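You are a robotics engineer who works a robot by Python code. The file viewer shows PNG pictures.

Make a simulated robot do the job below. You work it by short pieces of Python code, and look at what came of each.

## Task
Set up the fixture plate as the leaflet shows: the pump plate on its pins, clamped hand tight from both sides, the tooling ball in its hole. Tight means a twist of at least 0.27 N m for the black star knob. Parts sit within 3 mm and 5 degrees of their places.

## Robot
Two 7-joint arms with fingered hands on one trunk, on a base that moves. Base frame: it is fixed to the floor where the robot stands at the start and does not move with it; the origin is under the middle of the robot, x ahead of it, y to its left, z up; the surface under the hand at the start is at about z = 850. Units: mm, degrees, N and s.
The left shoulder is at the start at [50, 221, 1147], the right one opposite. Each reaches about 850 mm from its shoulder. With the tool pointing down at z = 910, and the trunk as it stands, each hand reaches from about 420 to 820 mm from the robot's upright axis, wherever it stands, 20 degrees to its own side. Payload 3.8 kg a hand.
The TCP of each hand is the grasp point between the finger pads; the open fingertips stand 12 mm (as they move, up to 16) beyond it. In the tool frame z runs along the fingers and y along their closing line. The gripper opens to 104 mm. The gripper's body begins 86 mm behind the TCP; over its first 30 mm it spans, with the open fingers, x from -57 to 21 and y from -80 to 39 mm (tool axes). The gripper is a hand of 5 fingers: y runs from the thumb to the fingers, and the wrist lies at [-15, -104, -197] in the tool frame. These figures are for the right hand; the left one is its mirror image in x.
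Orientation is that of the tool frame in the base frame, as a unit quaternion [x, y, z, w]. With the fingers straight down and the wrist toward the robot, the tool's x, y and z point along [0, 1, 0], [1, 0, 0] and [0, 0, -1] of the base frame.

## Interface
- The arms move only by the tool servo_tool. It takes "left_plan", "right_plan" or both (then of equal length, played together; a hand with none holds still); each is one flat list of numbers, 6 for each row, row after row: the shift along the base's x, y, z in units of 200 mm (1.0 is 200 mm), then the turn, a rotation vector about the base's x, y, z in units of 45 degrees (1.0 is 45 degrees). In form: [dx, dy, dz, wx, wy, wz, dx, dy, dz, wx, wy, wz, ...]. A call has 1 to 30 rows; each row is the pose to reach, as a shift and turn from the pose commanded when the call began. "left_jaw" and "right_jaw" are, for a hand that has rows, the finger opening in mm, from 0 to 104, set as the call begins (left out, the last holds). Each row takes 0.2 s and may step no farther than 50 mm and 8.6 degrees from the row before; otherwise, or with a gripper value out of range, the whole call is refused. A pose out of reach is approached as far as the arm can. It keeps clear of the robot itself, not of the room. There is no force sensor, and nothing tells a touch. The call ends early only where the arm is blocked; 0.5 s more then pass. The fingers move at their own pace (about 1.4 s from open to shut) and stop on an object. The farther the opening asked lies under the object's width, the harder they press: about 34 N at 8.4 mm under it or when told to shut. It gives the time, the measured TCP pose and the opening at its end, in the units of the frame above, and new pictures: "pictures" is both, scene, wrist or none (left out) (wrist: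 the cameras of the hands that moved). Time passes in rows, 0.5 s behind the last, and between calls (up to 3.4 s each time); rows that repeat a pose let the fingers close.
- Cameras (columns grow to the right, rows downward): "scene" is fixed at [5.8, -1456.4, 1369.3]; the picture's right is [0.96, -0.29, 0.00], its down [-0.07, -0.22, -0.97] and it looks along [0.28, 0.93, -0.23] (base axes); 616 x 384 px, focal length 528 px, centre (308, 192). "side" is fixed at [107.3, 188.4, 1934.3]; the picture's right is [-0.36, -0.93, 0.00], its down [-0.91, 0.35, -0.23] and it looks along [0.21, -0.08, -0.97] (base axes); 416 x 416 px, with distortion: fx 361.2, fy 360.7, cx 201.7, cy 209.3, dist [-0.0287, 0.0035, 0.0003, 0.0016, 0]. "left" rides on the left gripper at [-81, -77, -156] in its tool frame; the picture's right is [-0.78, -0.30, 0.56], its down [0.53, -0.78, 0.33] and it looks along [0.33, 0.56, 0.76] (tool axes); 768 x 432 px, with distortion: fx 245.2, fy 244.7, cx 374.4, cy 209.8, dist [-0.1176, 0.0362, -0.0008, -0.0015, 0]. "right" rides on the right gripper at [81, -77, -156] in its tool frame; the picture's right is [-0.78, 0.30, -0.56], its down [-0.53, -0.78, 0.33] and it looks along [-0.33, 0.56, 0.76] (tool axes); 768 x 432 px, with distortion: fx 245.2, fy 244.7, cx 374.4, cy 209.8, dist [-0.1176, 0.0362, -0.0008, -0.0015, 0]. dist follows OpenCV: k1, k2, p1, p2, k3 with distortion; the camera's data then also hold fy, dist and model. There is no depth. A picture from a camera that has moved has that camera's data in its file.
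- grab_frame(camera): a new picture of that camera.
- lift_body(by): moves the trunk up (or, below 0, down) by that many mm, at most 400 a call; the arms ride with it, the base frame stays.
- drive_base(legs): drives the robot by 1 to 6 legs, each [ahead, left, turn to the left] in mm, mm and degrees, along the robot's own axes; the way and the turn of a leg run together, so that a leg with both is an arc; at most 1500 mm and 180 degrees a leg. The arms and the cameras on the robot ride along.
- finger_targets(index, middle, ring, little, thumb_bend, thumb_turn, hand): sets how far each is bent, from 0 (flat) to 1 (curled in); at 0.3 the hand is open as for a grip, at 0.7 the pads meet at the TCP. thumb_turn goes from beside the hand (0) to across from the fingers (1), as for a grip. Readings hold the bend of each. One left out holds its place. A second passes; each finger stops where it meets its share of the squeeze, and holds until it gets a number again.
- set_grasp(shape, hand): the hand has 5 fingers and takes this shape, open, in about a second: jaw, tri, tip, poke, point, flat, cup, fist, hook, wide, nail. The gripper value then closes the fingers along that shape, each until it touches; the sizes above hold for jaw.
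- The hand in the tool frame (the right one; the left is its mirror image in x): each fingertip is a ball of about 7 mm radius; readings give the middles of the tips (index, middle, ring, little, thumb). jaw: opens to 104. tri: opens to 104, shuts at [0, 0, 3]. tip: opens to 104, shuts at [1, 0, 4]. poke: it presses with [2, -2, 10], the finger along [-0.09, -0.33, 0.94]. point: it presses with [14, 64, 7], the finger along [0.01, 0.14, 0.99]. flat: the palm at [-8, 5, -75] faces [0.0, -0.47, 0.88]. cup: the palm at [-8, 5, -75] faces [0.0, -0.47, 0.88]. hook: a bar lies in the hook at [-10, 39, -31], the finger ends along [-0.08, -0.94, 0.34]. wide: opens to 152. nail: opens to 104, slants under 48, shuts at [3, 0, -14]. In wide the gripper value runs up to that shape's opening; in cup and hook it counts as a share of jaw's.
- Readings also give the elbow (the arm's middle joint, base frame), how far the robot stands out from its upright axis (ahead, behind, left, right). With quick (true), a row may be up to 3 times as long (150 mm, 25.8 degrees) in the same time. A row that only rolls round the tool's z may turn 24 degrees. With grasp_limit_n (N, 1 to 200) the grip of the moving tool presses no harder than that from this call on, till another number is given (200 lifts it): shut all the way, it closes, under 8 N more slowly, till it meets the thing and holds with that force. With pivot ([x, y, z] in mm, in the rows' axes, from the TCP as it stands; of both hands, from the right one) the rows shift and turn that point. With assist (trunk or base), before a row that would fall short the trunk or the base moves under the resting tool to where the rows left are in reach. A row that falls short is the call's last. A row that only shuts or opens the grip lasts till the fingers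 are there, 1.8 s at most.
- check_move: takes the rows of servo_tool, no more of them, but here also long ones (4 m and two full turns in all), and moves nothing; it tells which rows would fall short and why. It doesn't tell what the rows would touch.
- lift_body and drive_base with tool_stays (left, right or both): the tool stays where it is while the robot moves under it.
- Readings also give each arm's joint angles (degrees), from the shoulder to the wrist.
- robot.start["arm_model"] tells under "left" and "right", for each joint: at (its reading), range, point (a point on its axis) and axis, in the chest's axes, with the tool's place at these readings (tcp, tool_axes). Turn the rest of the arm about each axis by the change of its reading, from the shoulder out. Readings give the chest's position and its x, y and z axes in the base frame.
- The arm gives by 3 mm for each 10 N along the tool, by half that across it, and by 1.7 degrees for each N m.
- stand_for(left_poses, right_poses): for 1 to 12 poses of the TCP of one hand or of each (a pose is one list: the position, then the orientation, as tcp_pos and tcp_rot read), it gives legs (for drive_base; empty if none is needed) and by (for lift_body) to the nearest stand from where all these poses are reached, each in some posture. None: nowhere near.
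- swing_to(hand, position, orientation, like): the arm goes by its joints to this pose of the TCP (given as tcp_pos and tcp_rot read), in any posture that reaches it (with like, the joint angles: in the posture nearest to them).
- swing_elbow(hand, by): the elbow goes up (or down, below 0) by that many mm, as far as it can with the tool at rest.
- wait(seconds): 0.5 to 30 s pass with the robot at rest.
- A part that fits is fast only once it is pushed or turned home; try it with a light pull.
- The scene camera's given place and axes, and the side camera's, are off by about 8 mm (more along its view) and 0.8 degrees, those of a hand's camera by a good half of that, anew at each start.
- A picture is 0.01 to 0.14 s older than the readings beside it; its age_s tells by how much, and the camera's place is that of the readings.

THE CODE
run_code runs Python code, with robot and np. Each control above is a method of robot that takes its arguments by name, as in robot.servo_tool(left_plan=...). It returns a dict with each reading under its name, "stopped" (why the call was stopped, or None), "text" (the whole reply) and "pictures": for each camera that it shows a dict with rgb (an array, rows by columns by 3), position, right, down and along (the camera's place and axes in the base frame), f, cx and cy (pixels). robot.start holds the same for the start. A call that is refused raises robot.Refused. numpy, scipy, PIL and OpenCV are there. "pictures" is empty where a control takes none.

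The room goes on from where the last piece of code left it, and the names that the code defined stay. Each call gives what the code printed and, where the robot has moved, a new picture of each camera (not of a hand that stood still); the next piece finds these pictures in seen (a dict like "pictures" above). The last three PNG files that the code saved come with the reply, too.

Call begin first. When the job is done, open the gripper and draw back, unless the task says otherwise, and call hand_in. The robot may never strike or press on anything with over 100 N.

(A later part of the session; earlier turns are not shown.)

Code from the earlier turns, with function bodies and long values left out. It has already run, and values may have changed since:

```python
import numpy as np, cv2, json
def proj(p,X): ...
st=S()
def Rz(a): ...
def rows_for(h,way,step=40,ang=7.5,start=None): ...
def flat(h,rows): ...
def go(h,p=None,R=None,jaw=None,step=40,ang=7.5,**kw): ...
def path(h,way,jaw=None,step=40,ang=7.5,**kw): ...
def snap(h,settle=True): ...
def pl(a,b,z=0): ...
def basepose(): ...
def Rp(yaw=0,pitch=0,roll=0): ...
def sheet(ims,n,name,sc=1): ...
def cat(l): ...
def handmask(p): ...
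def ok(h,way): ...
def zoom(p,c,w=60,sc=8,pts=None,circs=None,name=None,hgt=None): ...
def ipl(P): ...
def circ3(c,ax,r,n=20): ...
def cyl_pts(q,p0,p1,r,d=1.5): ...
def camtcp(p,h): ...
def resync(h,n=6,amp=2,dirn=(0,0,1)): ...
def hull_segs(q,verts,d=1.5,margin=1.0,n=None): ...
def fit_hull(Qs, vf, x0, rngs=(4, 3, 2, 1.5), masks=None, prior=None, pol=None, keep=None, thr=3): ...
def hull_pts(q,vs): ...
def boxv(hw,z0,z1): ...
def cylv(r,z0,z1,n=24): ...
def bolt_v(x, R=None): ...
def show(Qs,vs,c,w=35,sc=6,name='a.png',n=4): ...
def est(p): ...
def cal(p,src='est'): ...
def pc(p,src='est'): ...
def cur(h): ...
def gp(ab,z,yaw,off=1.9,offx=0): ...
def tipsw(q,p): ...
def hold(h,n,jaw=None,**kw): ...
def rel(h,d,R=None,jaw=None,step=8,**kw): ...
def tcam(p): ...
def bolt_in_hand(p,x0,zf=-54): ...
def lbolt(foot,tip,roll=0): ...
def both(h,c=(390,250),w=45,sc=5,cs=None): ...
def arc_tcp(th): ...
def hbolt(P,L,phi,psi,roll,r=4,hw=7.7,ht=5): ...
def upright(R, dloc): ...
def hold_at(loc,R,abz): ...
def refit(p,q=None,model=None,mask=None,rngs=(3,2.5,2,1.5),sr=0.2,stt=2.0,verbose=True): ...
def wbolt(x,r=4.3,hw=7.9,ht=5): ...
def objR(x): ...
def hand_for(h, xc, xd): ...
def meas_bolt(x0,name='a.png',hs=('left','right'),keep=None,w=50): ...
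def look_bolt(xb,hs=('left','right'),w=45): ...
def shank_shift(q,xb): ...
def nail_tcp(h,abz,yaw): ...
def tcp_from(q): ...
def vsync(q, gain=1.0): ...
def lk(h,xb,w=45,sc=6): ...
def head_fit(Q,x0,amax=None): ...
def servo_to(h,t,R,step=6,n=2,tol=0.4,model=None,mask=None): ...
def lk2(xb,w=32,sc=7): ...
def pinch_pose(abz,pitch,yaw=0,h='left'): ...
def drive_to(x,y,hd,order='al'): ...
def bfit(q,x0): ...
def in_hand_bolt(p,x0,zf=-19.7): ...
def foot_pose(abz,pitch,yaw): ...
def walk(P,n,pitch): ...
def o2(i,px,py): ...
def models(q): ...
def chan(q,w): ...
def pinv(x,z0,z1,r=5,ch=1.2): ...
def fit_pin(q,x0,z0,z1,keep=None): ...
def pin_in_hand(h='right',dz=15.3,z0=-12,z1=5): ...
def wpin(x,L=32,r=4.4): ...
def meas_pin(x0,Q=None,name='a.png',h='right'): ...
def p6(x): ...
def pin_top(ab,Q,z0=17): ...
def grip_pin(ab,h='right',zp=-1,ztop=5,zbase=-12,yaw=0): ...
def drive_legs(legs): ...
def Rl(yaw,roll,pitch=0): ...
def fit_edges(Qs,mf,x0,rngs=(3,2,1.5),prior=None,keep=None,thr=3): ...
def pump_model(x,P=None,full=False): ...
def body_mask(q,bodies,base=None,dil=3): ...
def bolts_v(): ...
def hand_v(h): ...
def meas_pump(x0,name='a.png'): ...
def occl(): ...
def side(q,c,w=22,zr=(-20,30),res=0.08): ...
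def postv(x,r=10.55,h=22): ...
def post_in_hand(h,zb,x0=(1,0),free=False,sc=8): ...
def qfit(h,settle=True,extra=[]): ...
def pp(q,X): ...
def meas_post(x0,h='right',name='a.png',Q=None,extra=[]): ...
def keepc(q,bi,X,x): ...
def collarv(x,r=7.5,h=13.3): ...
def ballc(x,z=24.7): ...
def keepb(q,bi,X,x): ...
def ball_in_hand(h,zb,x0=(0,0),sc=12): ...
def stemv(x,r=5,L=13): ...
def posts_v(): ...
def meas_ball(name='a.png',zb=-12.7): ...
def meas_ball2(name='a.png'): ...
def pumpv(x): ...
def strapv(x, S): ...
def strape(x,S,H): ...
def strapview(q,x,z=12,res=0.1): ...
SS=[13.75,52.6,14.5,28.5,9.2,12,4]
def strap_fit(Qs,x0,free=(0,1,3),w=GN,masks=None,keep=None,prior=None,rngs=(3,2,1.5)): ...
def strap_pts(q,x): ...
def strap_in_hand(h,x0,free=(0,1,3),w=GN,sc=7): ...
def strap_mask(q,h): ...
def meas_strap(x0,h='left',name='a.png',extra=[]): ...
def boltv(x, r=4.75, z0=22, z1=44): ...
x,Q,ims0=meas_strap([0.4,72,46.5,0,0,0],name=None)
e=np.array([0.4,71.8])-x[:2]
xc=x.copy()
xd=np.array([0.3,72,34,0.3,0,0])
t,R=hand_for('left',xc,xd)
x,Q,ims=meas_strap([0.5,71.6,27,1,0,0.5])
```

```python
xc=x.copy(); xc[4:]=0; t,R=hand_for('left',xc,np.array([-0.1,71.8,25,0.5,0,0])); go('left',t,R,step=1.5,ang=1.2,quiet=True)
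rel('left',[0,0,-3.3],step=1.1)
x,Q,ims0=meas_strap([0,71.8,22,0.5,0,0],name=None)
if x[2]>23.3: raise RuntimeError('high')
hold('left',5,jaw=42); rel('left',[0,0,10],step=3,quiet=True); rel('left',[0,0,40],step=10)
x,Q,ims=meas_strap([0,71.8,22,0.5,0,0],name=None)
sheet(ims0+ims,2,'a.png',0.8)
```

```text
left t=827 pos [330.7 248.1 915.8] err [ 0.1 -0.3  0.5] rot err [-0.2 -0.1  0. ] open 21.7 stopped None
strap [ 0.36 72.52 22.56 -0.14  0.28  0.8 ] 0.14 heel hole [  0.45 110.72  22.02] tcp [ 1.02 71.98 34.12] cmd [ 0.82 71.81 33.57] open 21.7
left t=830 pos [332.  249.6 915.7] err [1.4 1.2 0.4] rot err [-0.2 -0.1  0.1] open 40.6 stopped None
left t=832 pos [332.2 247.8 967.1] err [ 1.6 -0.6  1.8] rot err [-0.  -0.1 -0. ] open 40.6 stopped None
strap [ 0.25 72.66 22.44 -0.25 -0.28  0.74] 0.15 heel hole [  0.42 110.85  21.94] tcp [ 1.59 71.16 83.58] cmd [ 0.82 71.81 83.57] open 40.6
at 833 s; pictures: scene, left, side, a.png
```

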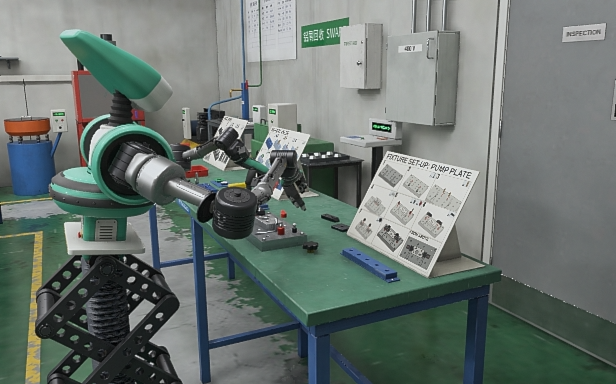

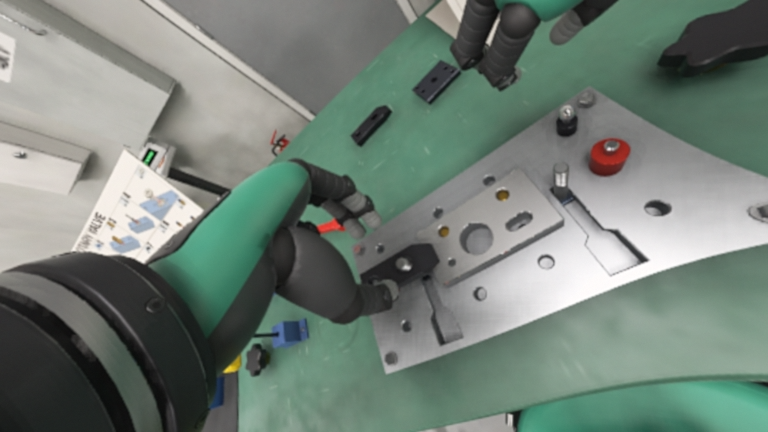

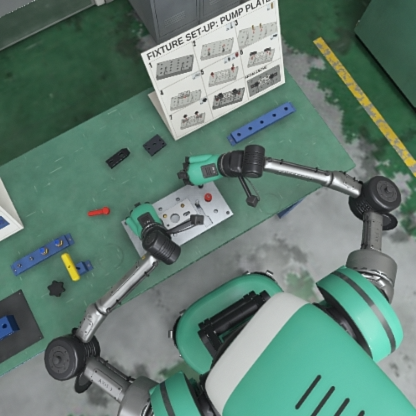

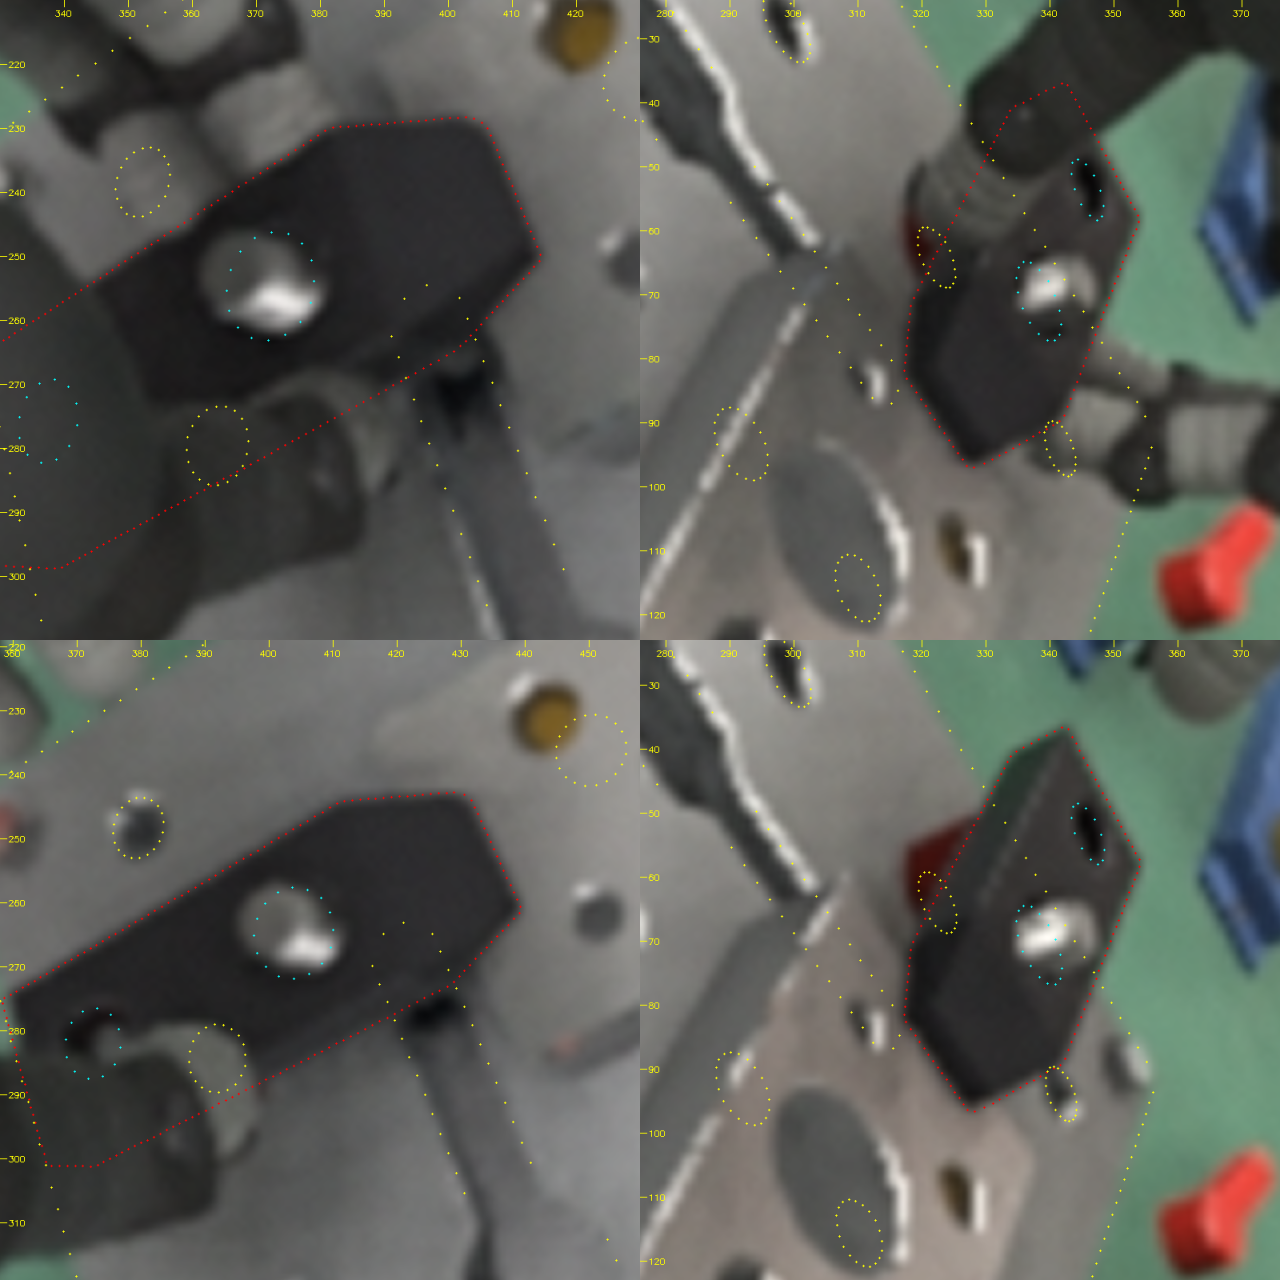

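```python
print(basepose(), ipl(np.r_[basepose()[:2],900]))
print('pick',ok('left',[(pl(100,70,100),Rp(0)),(pl(265,59,60),Rp(9.4)),(pl(265,59,-20),Rp(9.4))]))
print('set',ok('left',[(pl(100,70,100),Rp(0)),(pl(145,0,60),Rp(-90)),(pl(145,0,-20),Rp(-90))]))
print('regrip',ok('right',[(pl(145,0,60),Rp(90)),(pl(145,0,-20),Rp(90)),(pl(145,0,90),Rp(90)),(pl(0,-80,90),Rp(0)),(pl(0,-80,33),Rp(0))]))
print(st.last['stands out'], st.last['trunk travel left (down, up)'])
```

```text
[-132.1   91.8    9.8] [-481.65   -4.98   18.23]
pick True
set True
regrip True
[584.0, 371.0, 444.0, 515.0] [-228.0, 229.0]
at 833 s; pictures: scene, side
```

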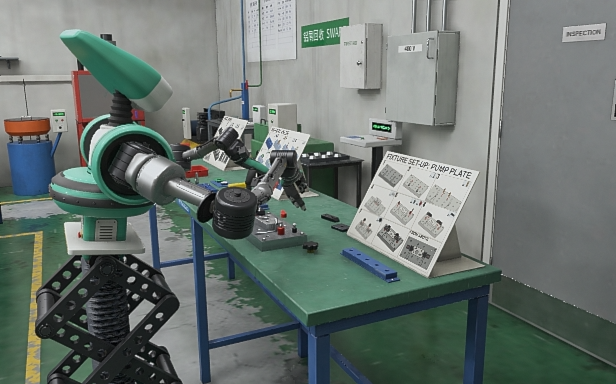

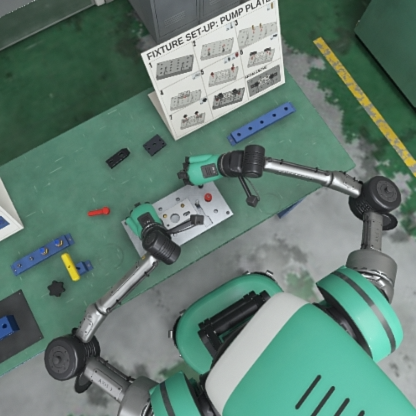

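```python
way=[(pl(100,70,100),Rp(0)),(pl(265,59,60),Rp(9.4)),(pl(265,59,-20),Rp(9.4))]
print(robot.check_move(left_plan=flat('left',rows_for('left',way,150,25)))['text'][:300])
path('right',[(pl(70,-190,95),Rp(70,-25))],step=25)
h='left'
path(h,[(pl(0,72,105),Rp(0)),(pl(100,70,105),Rp(0)),(pl(264.5,61,60),Rp(9.4))],jaw=44,step=25)
print(st.last['left_joint angles'],st.last['chest position'])
go(h,pl(264.5,61,20),Rp(9.4),step=12); resync(h,4,1.5)
xA=np.array([266.5,51,-32,9.4,0,0])
p=snap(h); q=pc(p,'cmd'); x,res=strap_fit([q],xA,masks=[handmask(q)],rngs=(4,3,2,1.5)); print(x,res)
zoom(q,proj(q,x[:3]+Rz(x[3]).apply([0,12,6])),55,8,strap_pts(q,x),name='a.png')
print(st.last['left_joint angles'],st.last['chest position'])
```

```text
every row is in reach
left fingertips at the last pose, as now bent (base frame): [[624.0, 281.0, 859.0], [618.0, 298.0, 859.0], [579.0, 302.0, 918.0], [575.0, 312.0, 925.0], [566.0, 271.0, 859.0]]
right t=834 pos [444.6   2.4 975. ] err [ 1.8  0.5 -1.8] rot err [-0.2 -0.2  0.1] open 23.9 stopped None
left t=837 pos [590.4 282.9 945.8] err [-2.   0.9  4. ] rot err [-0.1  0.1  0.1] open 41.7 stopped None
[88.8, 1.4, -63.6, 34.3, 39.4, -68.0, 42.0] [-122.3, 93.5, 1156.1]
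left t=838 pos [590.9 283.9 902.5] err [-1.5  1.9  0.7] rot err [-0.2 -0.   0. ] open 41.7 stopped None
resync left [ 0.12  1.26  1.47 -0.12 -0.11  0.06] sd [0.61 0.85 0.76 0.06 0.06 0.02]
[269.28  52.42 -32.     9.84   0.     0.  ] 0.22240188750015616
[85.5, -0.1, -64.0, 31.2, 37.5, -63.3, 42.6] [-122.2, 93.6, 1156.1]
at 841 s; pictures: scene, right, left, side, a.png
```

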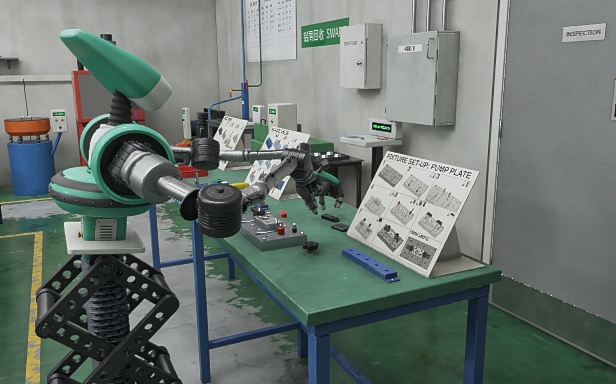

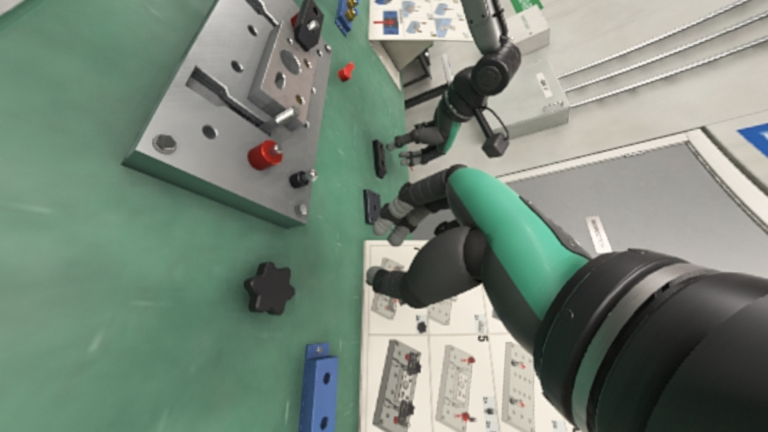

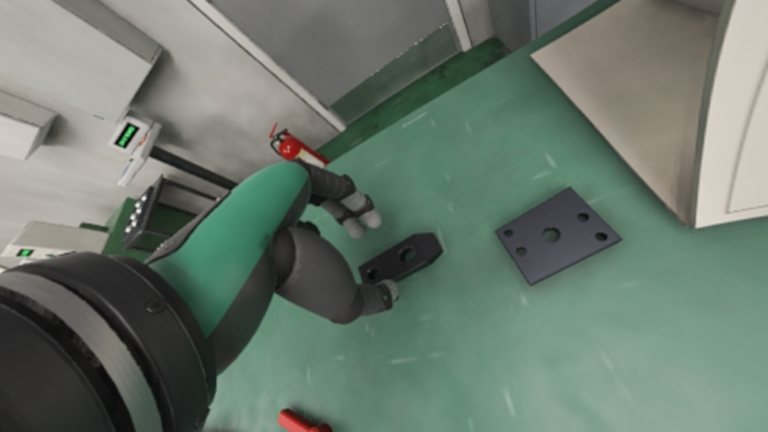

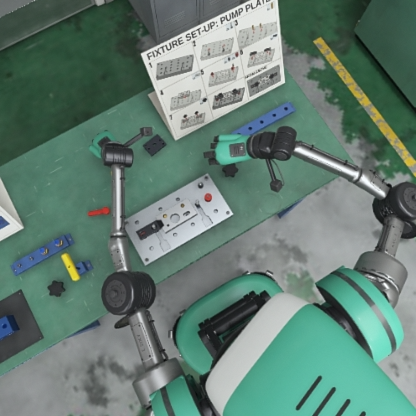

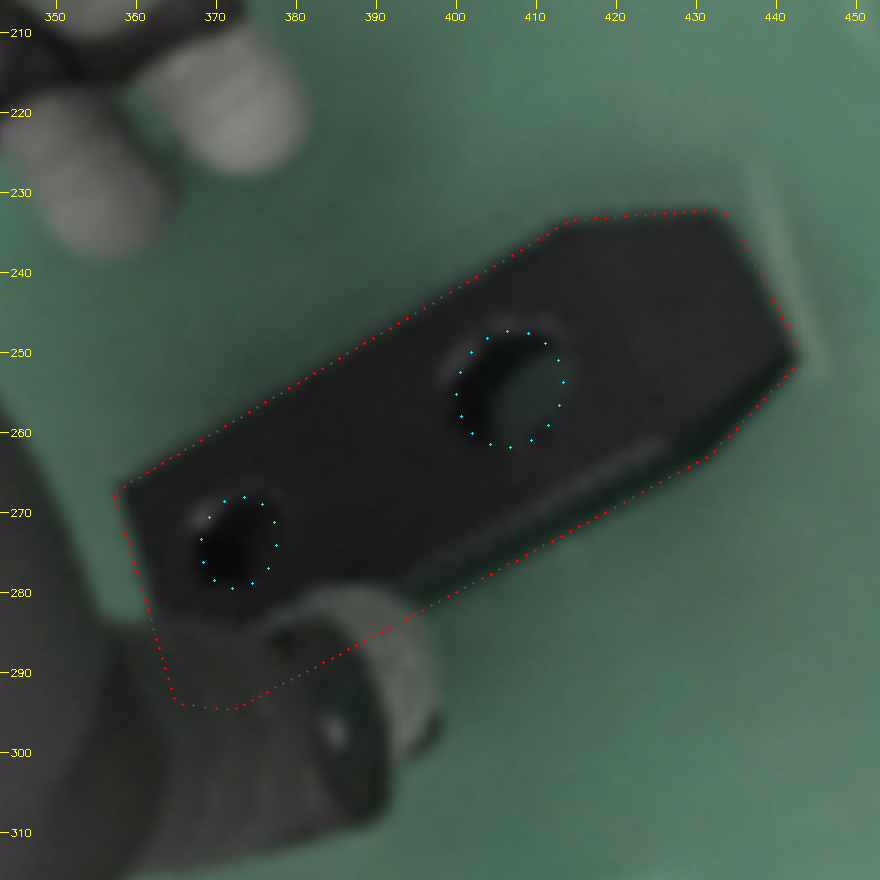

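```python
qh=q; xA=x.copy(); yw=xA[3]; t=xA[:3]+Rz(yw).apply([0,13,0])
go(h,pl(t[0],t[1],-10),Rp(yw),step=7,quiet=True); resync(h,4,1.5)
p=snap(h); q=pc(p,'cmd'); x,res=strap_fit([q],xA,masks=[handmask(q)]); print(x,res)
x2,res=strap_fit([q,qh],x,free=(0,1,2,3),masks=[handmask(q)]*2); print(x2,res)
xA=x.copy(); yw=xA[3]; t=xA[:3]+Rz(yw).apply([0,13,0])
go(h,pl(t[0],t[1],-19.7),Rp(yw),step=3)
y,i0=strap_in_hand(h,[0,-13,-12,0,0,0])
if abs(y[0])>1: rel(h,Rz(yw).apply([y[0]*.8,0,0]))
hold(h,3,jaw=34,grasp_limit_n=16,quiet=True); hold(h,6,jaw=0,grasp_limit_n=16)
y,i1=strap_in_hand(h,[0,-13,-12,0,0,0])
rel(h,[0,0,8],step=2.5); y1,i2=strap_in_hand(h,y,free=(0,1,2,3,4,5))
sheet([i0,i1,i2],3,'a.png',0.8)
```

```text
resync left [ 0.58 -1.43 -1.1   0.06 -0.08 -0.18] sd [0.84 0.57 0.44 0.05 0.09 0.06]
[268.4   50.99 -32.     9.93   0.     0.  ] 0.1615142580160106
[269.22  51.37 -32.34   8.48   0.     0.  ] 0.4153287177376803
left t=846 pos [594.7 286.7 862.5] err [1.1 1.6 0.4] rot err [ 0.  -0.   0.2] open 41.7 stopped None
in hand [ -0.46 -12.63 -12.     0.29   0.     0.  ] 0.16 tips [ -9.2  28.7   3.4   7.9  28.9   4.3   0.  -29.9   3.5] open 42.2
left t=850 pos [594.9 287.  862. ] err [ 1.3  1.9 -0.1] rot err [0.2 0.  0.2] open 24.0 stopped None
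in hand [ -0.22 -13.07 -12.     0.14   0.     0.  ] 0.11 tips [ -8.5  17.8   3.6   8.2  18.    2.7   0.2 -19.9   2. ] open 24.0
left t=852 pos [593.9 284.4 870. ] err [ 0.3 -0.7 -0.1] rot err [ 0.  -0.   0.2] open 23.8 stopped None
in hand [ -1.76 -13.45  -8.     0.95   0.24  -3.35] 0.1 tips [ -8.5  17.8   3.6   8.8  18.3   4.4   0.2 -19.9   2. ] open 23.8
at 852 s; pictures: scene, left, side, a.png
```

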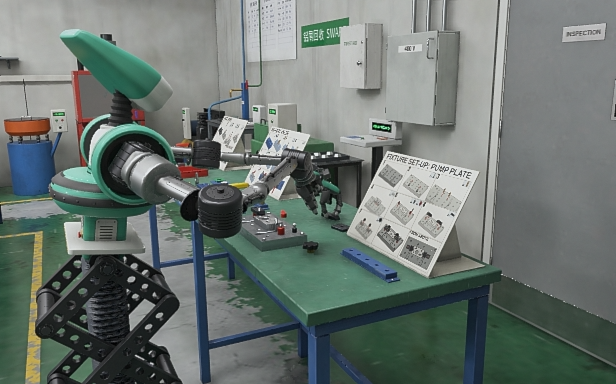

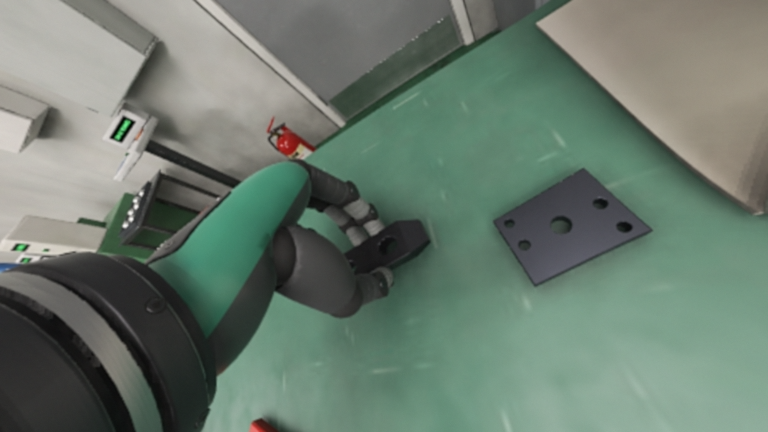

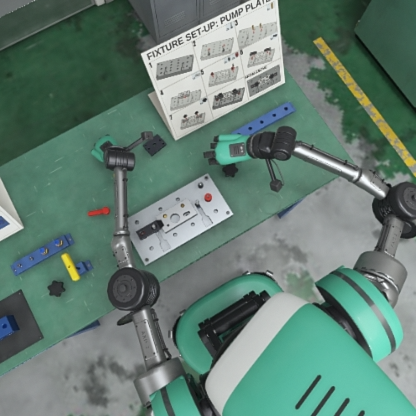

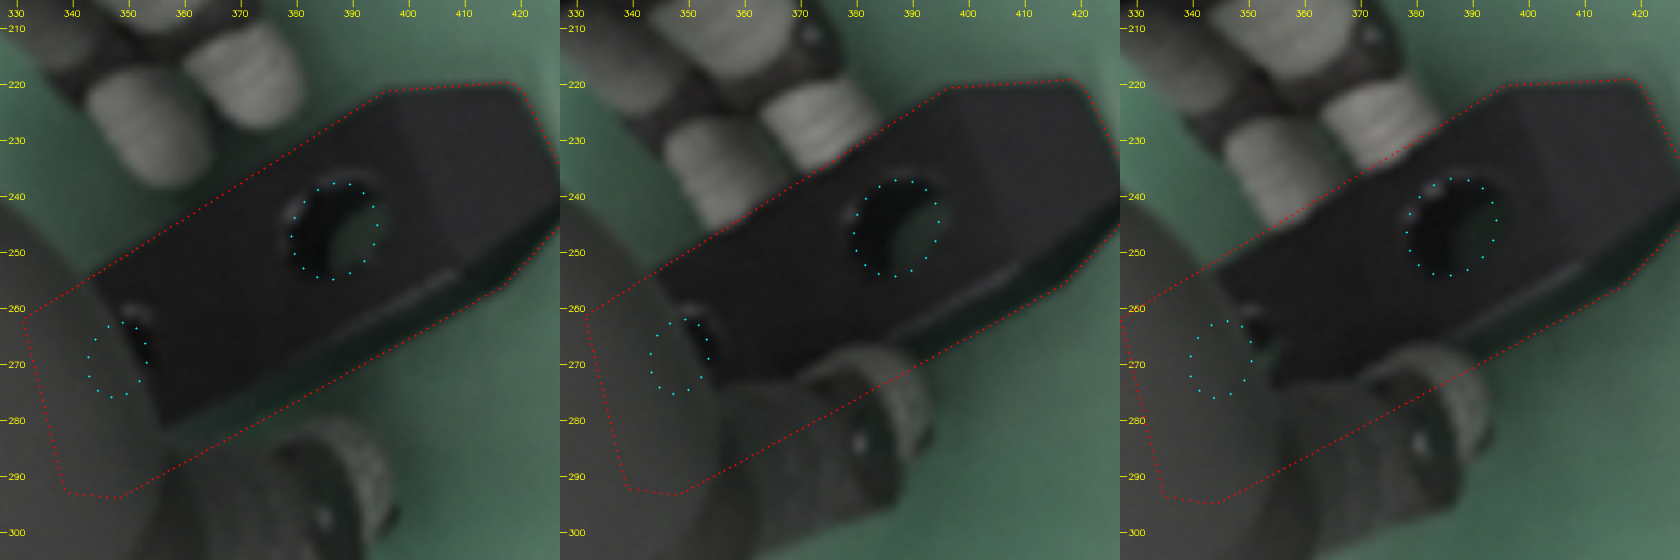

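```python
way=[(pl(262,62,40),Rp(yw),10),(pl(200,40,55),Rp(-30)),(pl(150,0,50),Rp(-90)),(pl(150,0,-8),Rp(-90),10)]
print(ok(h,way)); path(h,way,step=20,ang=6); resync(h,4,1.5)
y2,i0=strap_in_hand(h,y,free=(0,1,3))
q=qfit(h,False,posts_v()); print('tcp by plate',tcp_from(q)[0],cur(h),q['dx'])
go(h,pl(150,0,-20),Rp(-90),step=2.5)
y3,i1=strap_in_hand(h,y,free=(0,1,3))
sheet([i0,i1],2,'a.png')
```

```text
True
left t=858 pos [489.7 203.2 873.3] err [-0.1  0.5 -0.5] rot err [ 0.  -0.2  0.1] open 23.8 stopped None
resync left [-0.3   1.08  0.05  0.09 -0.2   0.07] sd [0.9  0.56 0.67 0.07 0.1  0.04]
in hand [  0.15 -13.57 -12.     0.98   0.     0.  ] 0.12 tips [ -8.5  17.8   3.6   8.8  18.7   3.8  -1.1 -19.8   3.2] open 22.7
tcp by plate [149.04   1.29  -8.43] [149.88   1.12  -7.95] [-0.94  0.32 -0.69 -0.01 -0.1  -0.02]
left t=863 pos [491.4 201.1 861. ] err [ 1.6 -1.6 -0.8] rot err [-0.3 -0.  -0. ] open 22.7 stopped None
in hand [ -0.23 -13.23 -12.     1.76   0.     0.  ] 0.15 tips [ -8.5  17.8   3.6   9.7  17.8   4.2   0.5 -19.7   2.5] open 22.4
at 863 s; pictures: scene, left, side, a.png
```

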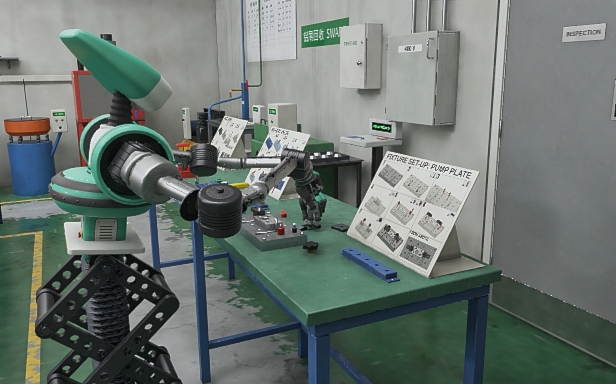

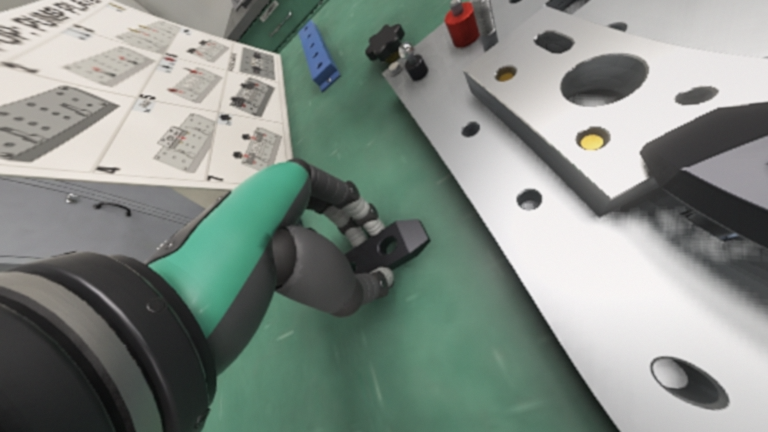

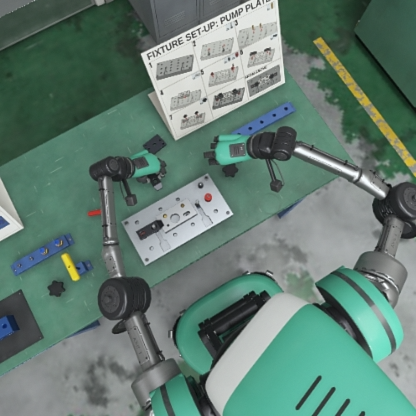

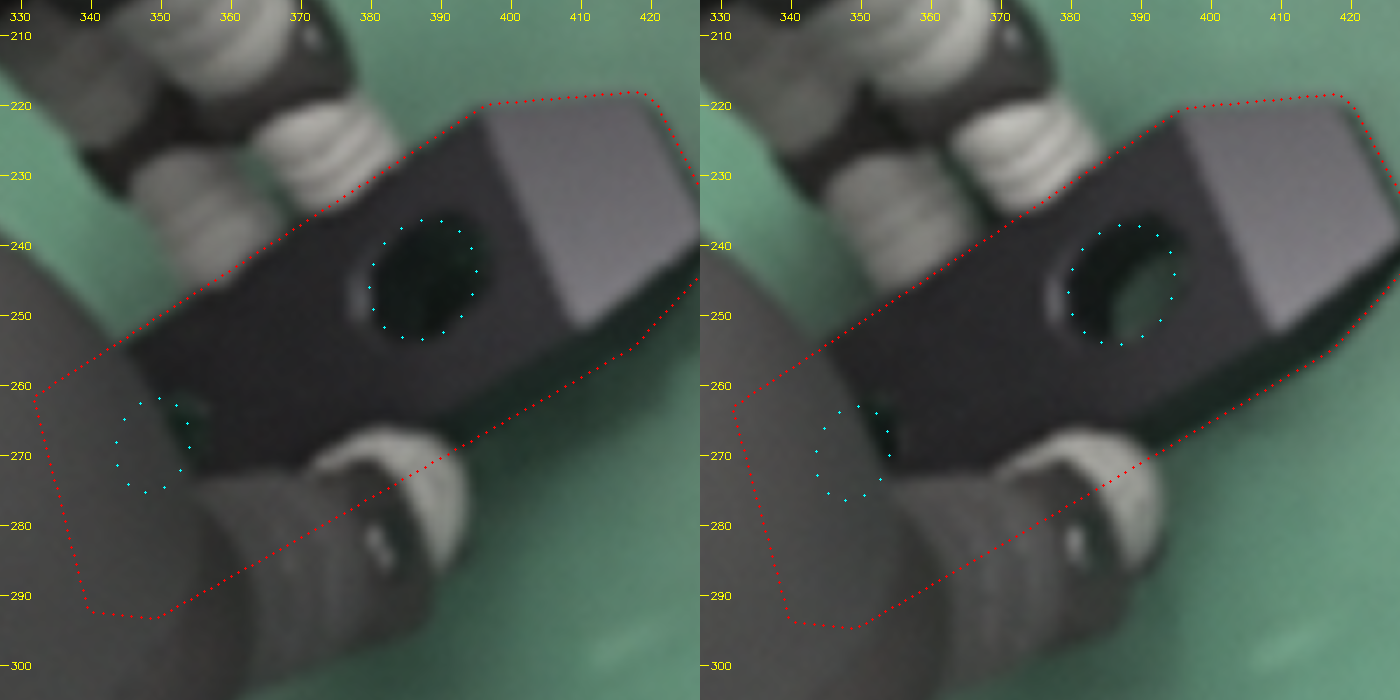

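```python
hold('left',5,jaw=44); rel('left',[0,0,12],step=4,quiet=True); rel('left',[0,0,45],step=15)
q=qfit('left',True,posts_v()); xA,res=strap_fit([q],[136.5,0,-32,-89,0,0],masks=[handmask(q)]); print(xA,res)
way=[(pl(150,0,95),Rp(-90)),(pl(90,190,110),Rp(-75,-25))]
print(ok('left',way)); path('left',way,step=25,jaw=24)
h='right'; yw=xA[3]+180; t=xA[:3]+Rz(xA[3]).apply([0,12,0]); print(t,yw)
way=[(pl(140,-60,90),Rp(yw)),(pl(t[0],t[1],60),Rp(yw)),(pl(t[0],t[1],15),Rp(yw),12)]
print(ok(h,way)); path(h,way,step=25,jaw=44); resync(h,4,1.5)
q=qfit(h,True,posts_v()); x,res=strap_fit([q],xA,masks=[handmask(q)]); print(x,res,'tcp',tcp_from(q)[0],cur(h))
zoom(q,proj(q,x[:3]+Rz(x[3]).apply([0,12,6])),55,8,strap_pts(q,x),name='a.png')
```

```text
left t=866 pos [491.5 200.7 860.8] err [ 1.7 -2.  -1. ] rot err [-0.3 -0.1 -0. ] open 46.0 stopped None
left t=868 pos [489.1 203.6 918.6] err [-0.7  0.9 -0.2] rot err [-0.3 -0.1 -0. ] open 43.6 stopped None
[136.13  -0.91 -32.   -88.95   0.     0.  ] 0.1336165095266209
True
left t=871 pos [398.3 378.6 990.8] err [-0.4 -1.3 -1. ] rot err [ 0.1 -0.1 -0.2] open 24.7 stopped None
[148.13  -0.69 -32.  ] 91.04766137126335
True
right t=874 pos [489.7 202.8 893.7] err [ 1.7  1.1 -3.1] rot err [-0.4 -0.2  0.1] open 42.1 stopped None
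resync right [ 1.98  0.   -1.23 -0.37 -0.22  0.11] sd [0.95 0.79 0.84 0.05 0.06 0.05]
[136.48  -0.23 -32.   -89.6    0.     0.  ] 0.18874330464247227 tcp [148.58  -0.23  12.2 ] [150.08  -1.02  13.77]
at 877 s; pictures: scene, right, left, side, a.png
```

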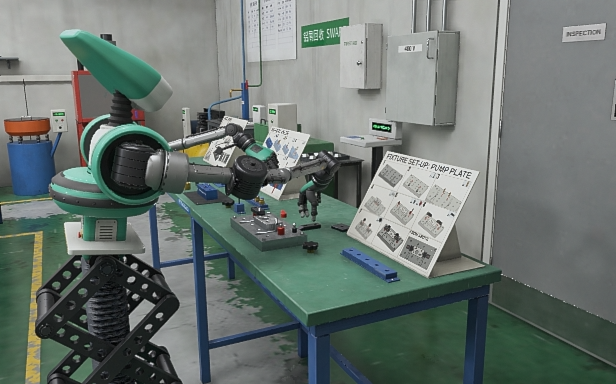

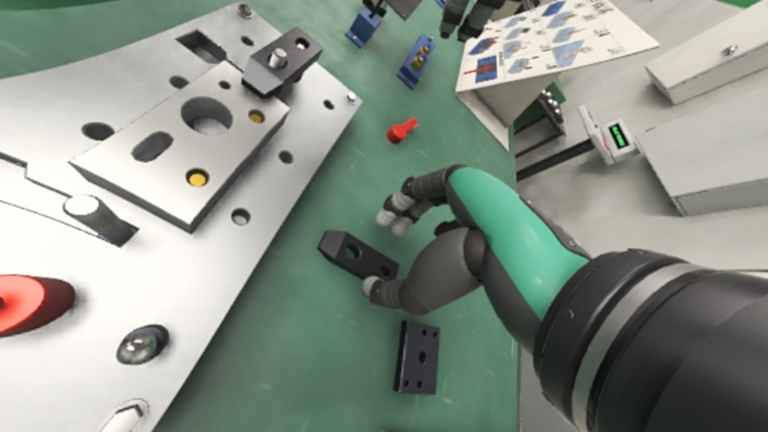

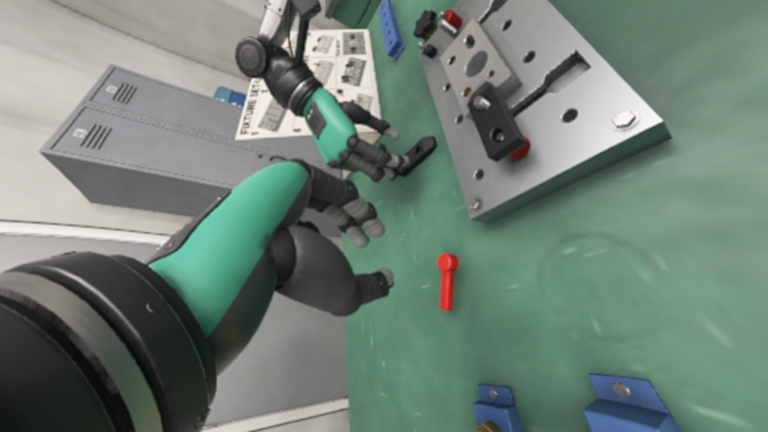

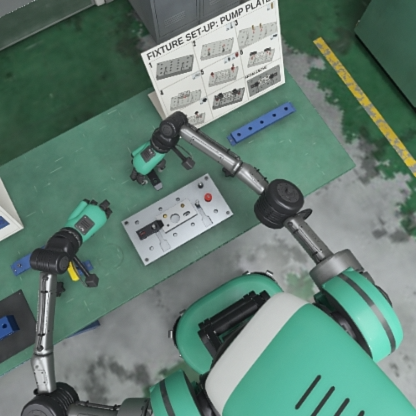

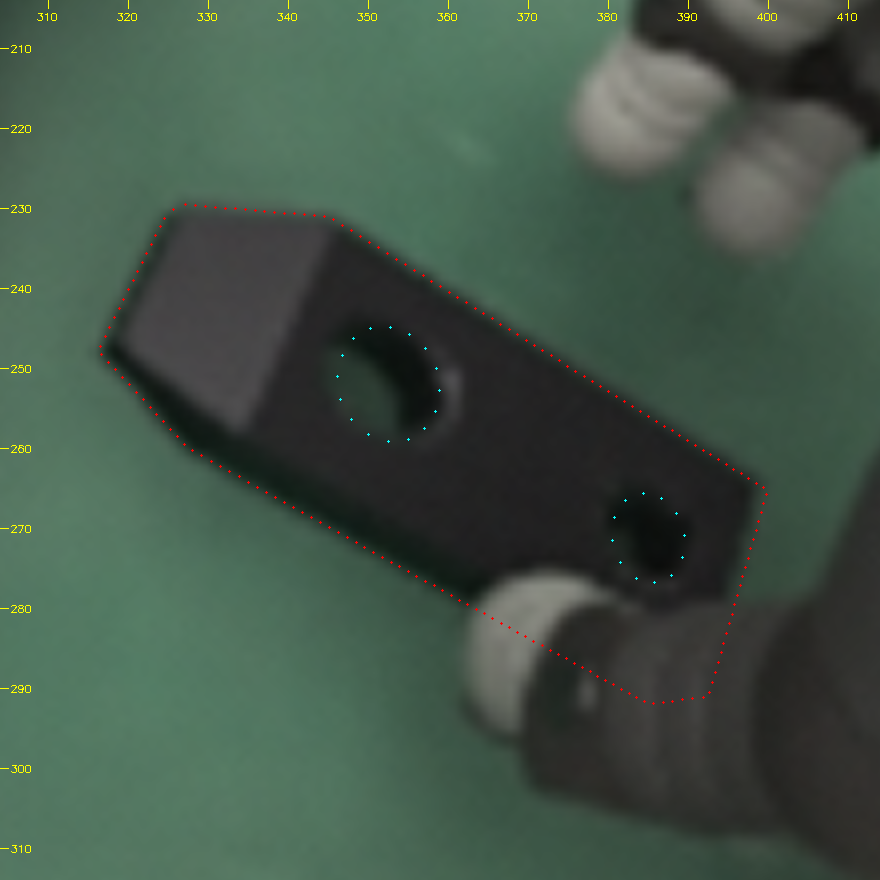

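```python
xA=x.copy(); yw=xA[3]+180; t=xA[:3]+Rz(xA[3]).apply([0,11,0])
vsync(q,0.7)
go(h,pl(t[0],t[1],-10),Rp(yw),step=7,quiet=True)
q=qfit(h,True,posts_v()); vsync(q,0.8)
go(h,pl(t[0],t[1],-19.8),Rp(yw),step=3)
q=qfit(h,True,posts_v()); print(tcp_from(q)[0])
y,i0=strap_in_hand(h,[0,11,-12,180,0,0])
if abs(y[0])>1: rel(h,Rz(yw).apply([y[0]*.8,0,0]))
hold(h,3,jaw=34,grasp_limit_n=18,quiet=True); hold(h,6,jaw=0,grasp_limit_n=18)
y,i1=strap_in_hand(h,[0,11,-12,180,0,0])
rel(h,[0,0,8],step=2.5); y1,i2=strap_in_hand(h,y)
sheet([i0,i1,i2],3,'a.png',0.8)
```

```text
vsync right [-1.49  0.79 -1.58]
vsync right [ 0.    0.39 -0.96]
right t=880 pos [487.9 202.7 861.8] err [ 0.6  0.6 -0.2] rot err [0.3 0.1 0.3] open 42.1 stopped None
[147.28   0.74 -20.21]
in hand [ -0.8   10.85 -12.   179.88   0.     0.  ] 0.14 tips [  9.3  28.7   4.1  -9.2  29.5   4.1   0.8 -30.    2.6] open 42.1
right t=884 pos [488.1 202.7 861.9] err [ 0.8  0.6 -0.1] rot err [0.3 0.1 0.3] open 22.6 stopped None
in hand [  0.28  11.26 -12.   177.65   0.     0.  ] 0.16 tips [  9.9  18.5   3.6  -9.3  17.8   4.5   0.8 -18.6   3.3] open 22.6
right t=886 pos [487.8 200.6 872.8] err [ 0.5 -1.5  2.8] rot err [0.3 0.1 0.3] open 22.1 stopped None
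in hand [  0.41  11.29 -12.   178.47   0.     0.  ] 0.18 tips [  9.9  18.5   3.6  -9.3  17.8   4.5   0.8 -18.6   3.3] open 22.1
at 886 s; pictures: scene, right, side, a.png
```

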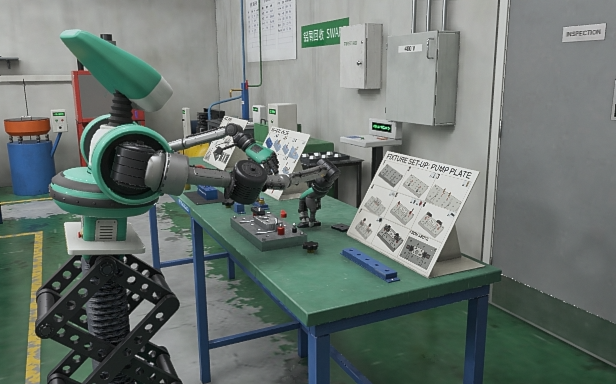

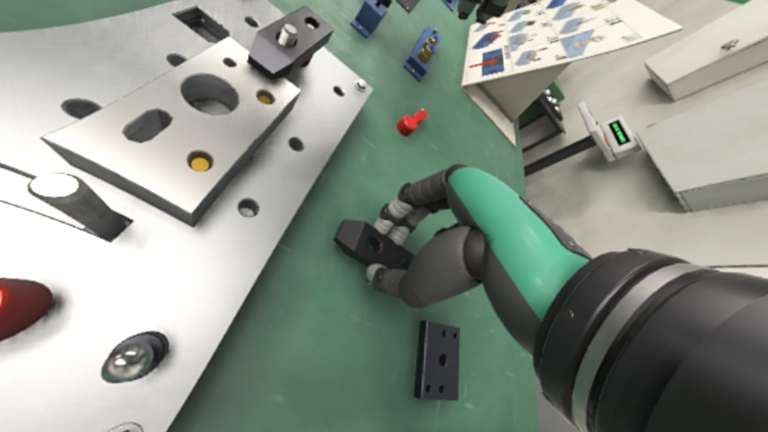

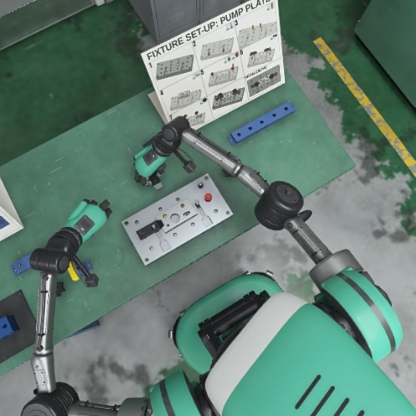

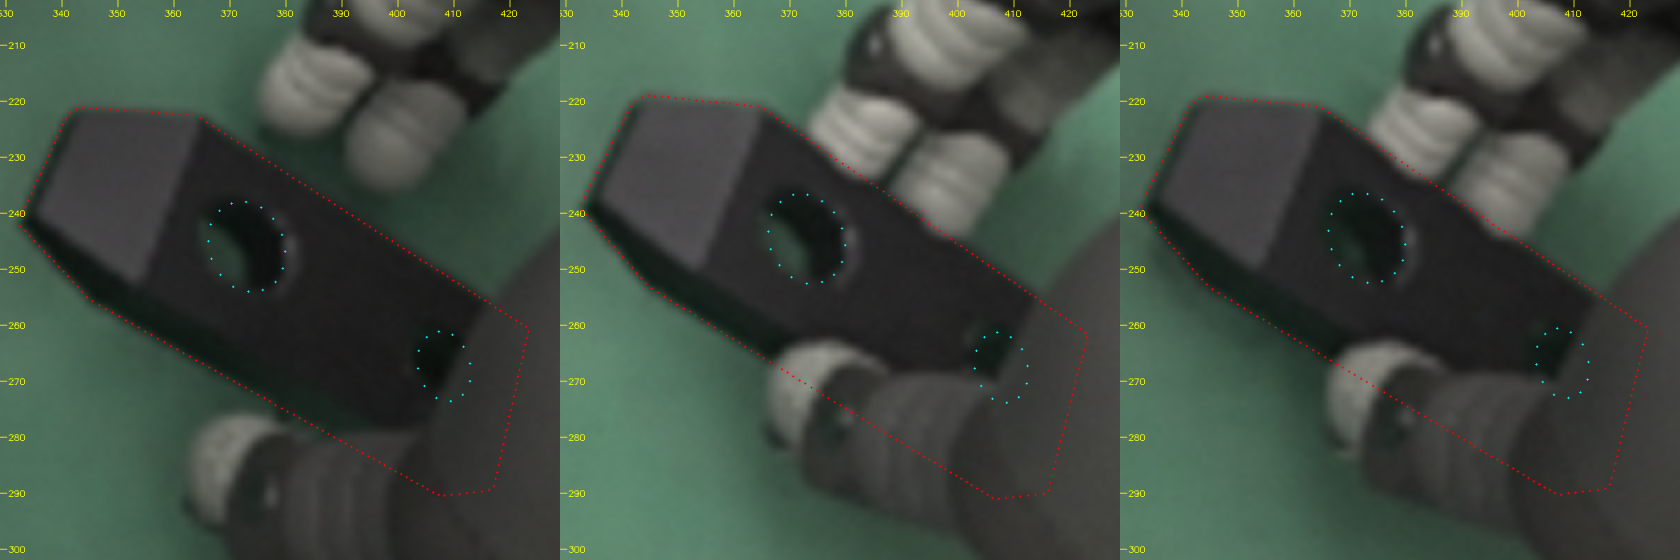

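```python
way=[(pl(147,0,92),Rp(yw),14),(pl(60,-70,95),Rp(30)),(pl(0.3,-83.2,92),Rp(1.7))]
print(ok(h,way)); path(h,way,step=20,ang=6)
go(h,pl(0.3,-83.2,66),Rp(1.7),step=6,quiet=True); resync(h,4,1.5)
way=[(pl(150,150,100),Rp(-70,0,-25)),(pl(150,30,65),Rp(-70,0,-25))]
print(ok('left',way)); path('left',way,step=20)
STL=np.array([0.25,72.6,22.2,-0.25,0,0])
def posts_v(): return [postv([0,s*110,0])[0] for s in(1,-1)]+strapv(STL,SS)+[collarv([45,-110,0],7.5,31)[0]]
x,Q,ims=meas_strap([0.7,-72,54,180,0,0],h='right')
```

```text
True
right t=891 pos [360.1  92.9 974.5] err [ 4.  -2.6  0.7] rot err [ 0.3 -0.2  0.2] open 22.1 stopped None
resync right [ 0.35 -0.66  1.9   0.04 -0.18  0.19] sd [0.43 1.39 1.24 0.04 0.04 0.07]
True
left t=898 pos [485.6 231.9 947.1] err [ 0.9 -0.4  0.3] rot err [-0.  -0.   0.2] open 24.8 stopped None
strap [  0.96 -74.07  54.05 180.01  -0.23  -1.48] 0.19 heel hole [   0.97 -112.26   53.06] tcp [  1.61 -84.69  67.16] cmd [  0.54 -83.91  67.9 ] open 22.0
at 899 s; pictures: scene, right, left, side, a.png
```

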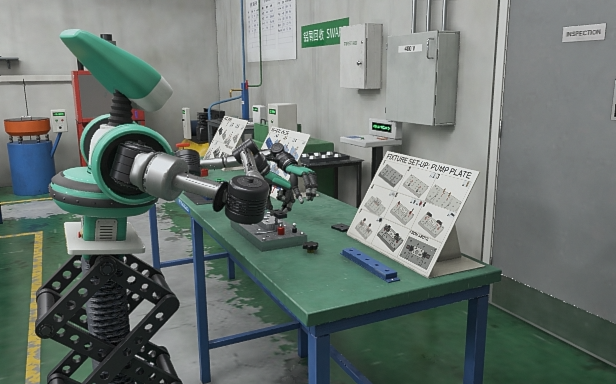

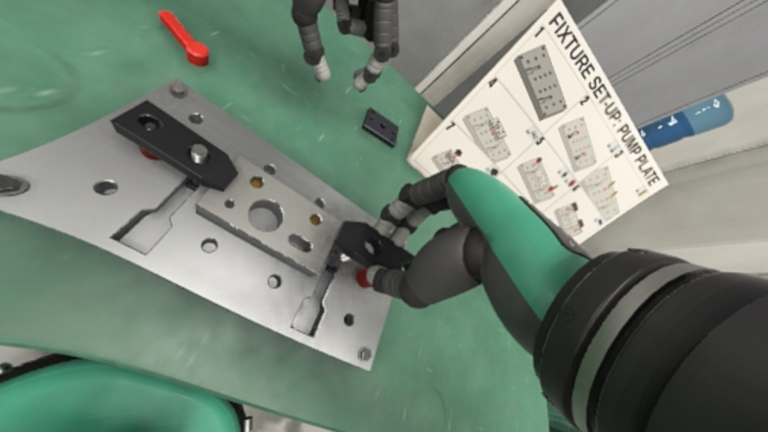

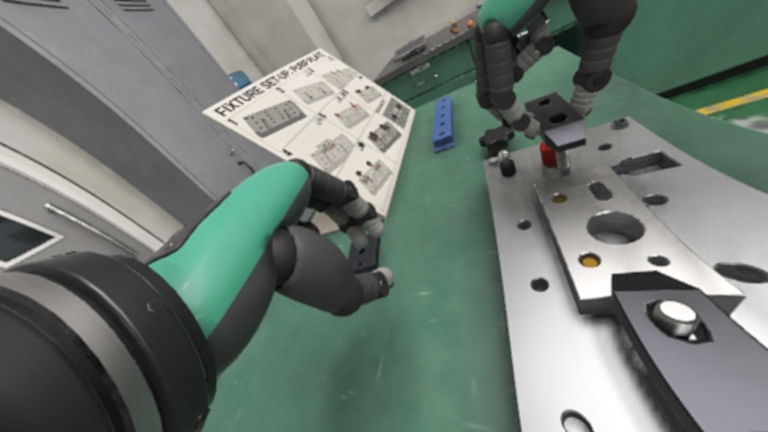

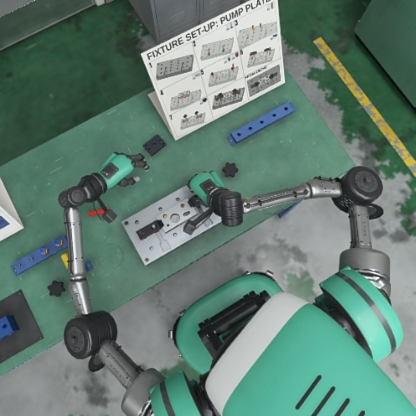

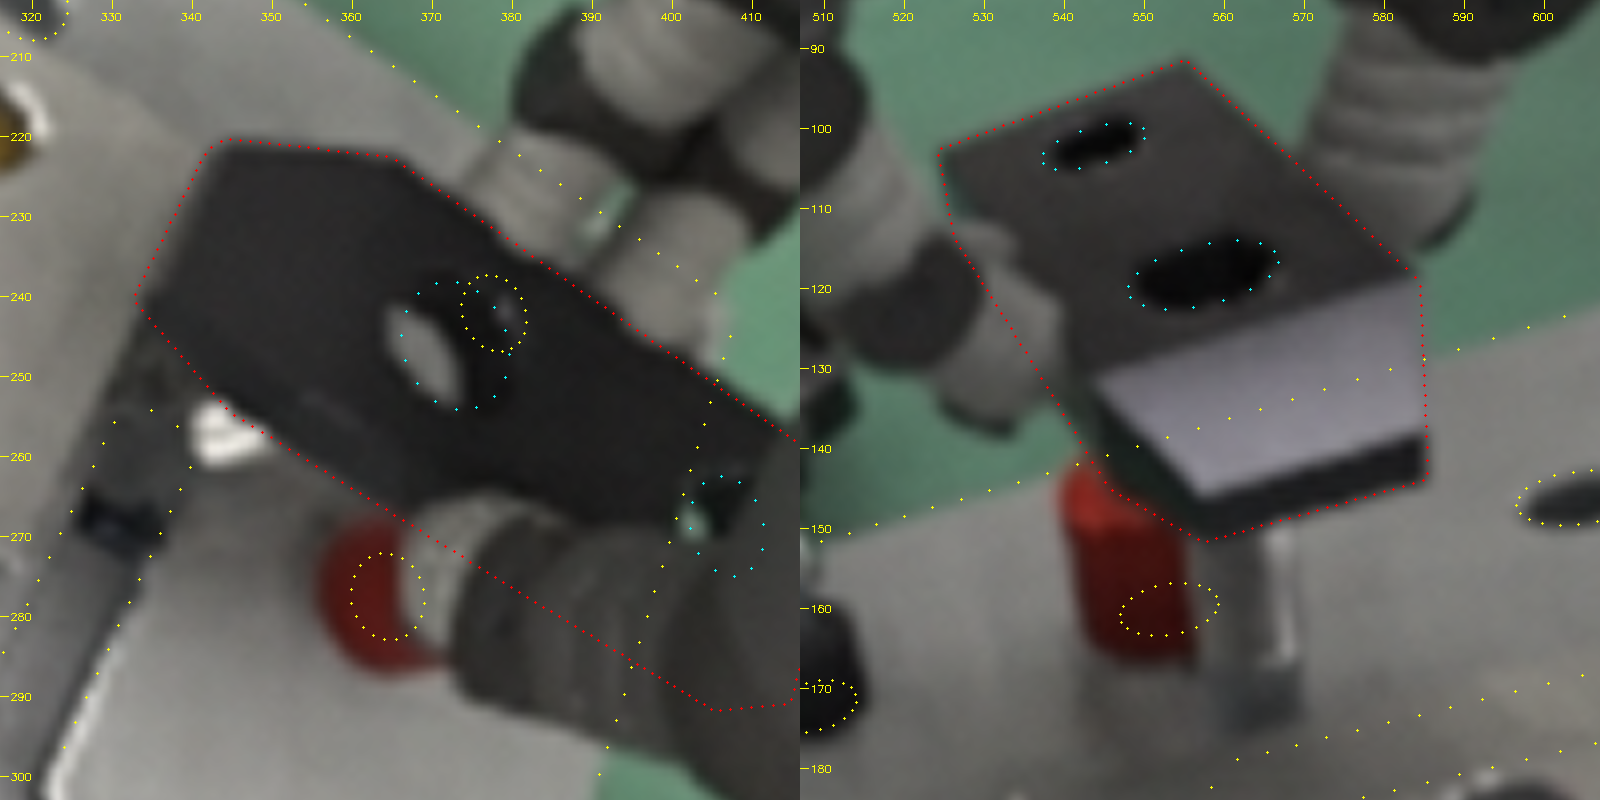

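```python
xd=np.array([0.6,-72,46.5,180-0.5,0,0]); t,R=hand_for(h,x,xd); go(h,t,R,step=2.5,ang=1.2,quiet=True)
for k in range(3):
    x,Q,ims0=meas_strap(xd,h='right',name=None); e=xd[:2]-x[:2]
    if abs(e[0])<0.7 and abs(e[1])<1.1: break
    rel(h,[e[0]*.7,e[1]*.7,0],quiet=True)
else: raise RuntimeError('not centred')
rel(h,[e[0]*.5,e[1]*.5,34.5-x[2]],step=1.5)
x,Q,ims=meas_strap([0.6,-72,34.5,180,0,0],h='right',name=None)
sheet(ims0+ims,2,'a.png',0.8)
```

```text
strap [  0.08 -70.16  47.75 179.62   0.34  -0.07] 0.17 heel hole [  -0.17 -108.35   47.71] tcp [  0.83 -80.62  61.03] cmd [  0.15 -81.48  60.6 ] open 22.0
strap [  1.01 -72.5   46.47 179.52   0.17  -0.14] 0.19 heel hole [   0.69 -110.7    46.38] tcp [  1.7  -83.04  59.73] cmd [  0.51 -82.77  60.6 ] open 22.0
right t=904 pos [357.5  95.7 929. ] err [ 1.5 -0.5 -1.4] rot err [-0.1 -0.  -0. ] open 22.1 stopped None
strap [  0.43 -72.18  34.37 180.18  -0.07  -0.4 ] 0.16 heel hole [   0.55 -110.38   34.1 ] tcp [  1.21 -82.3   47.59] cmd [  0.31 -82.52  48.64] open 22.1
at 904 s; pictures: scene, right, side, a.png
```

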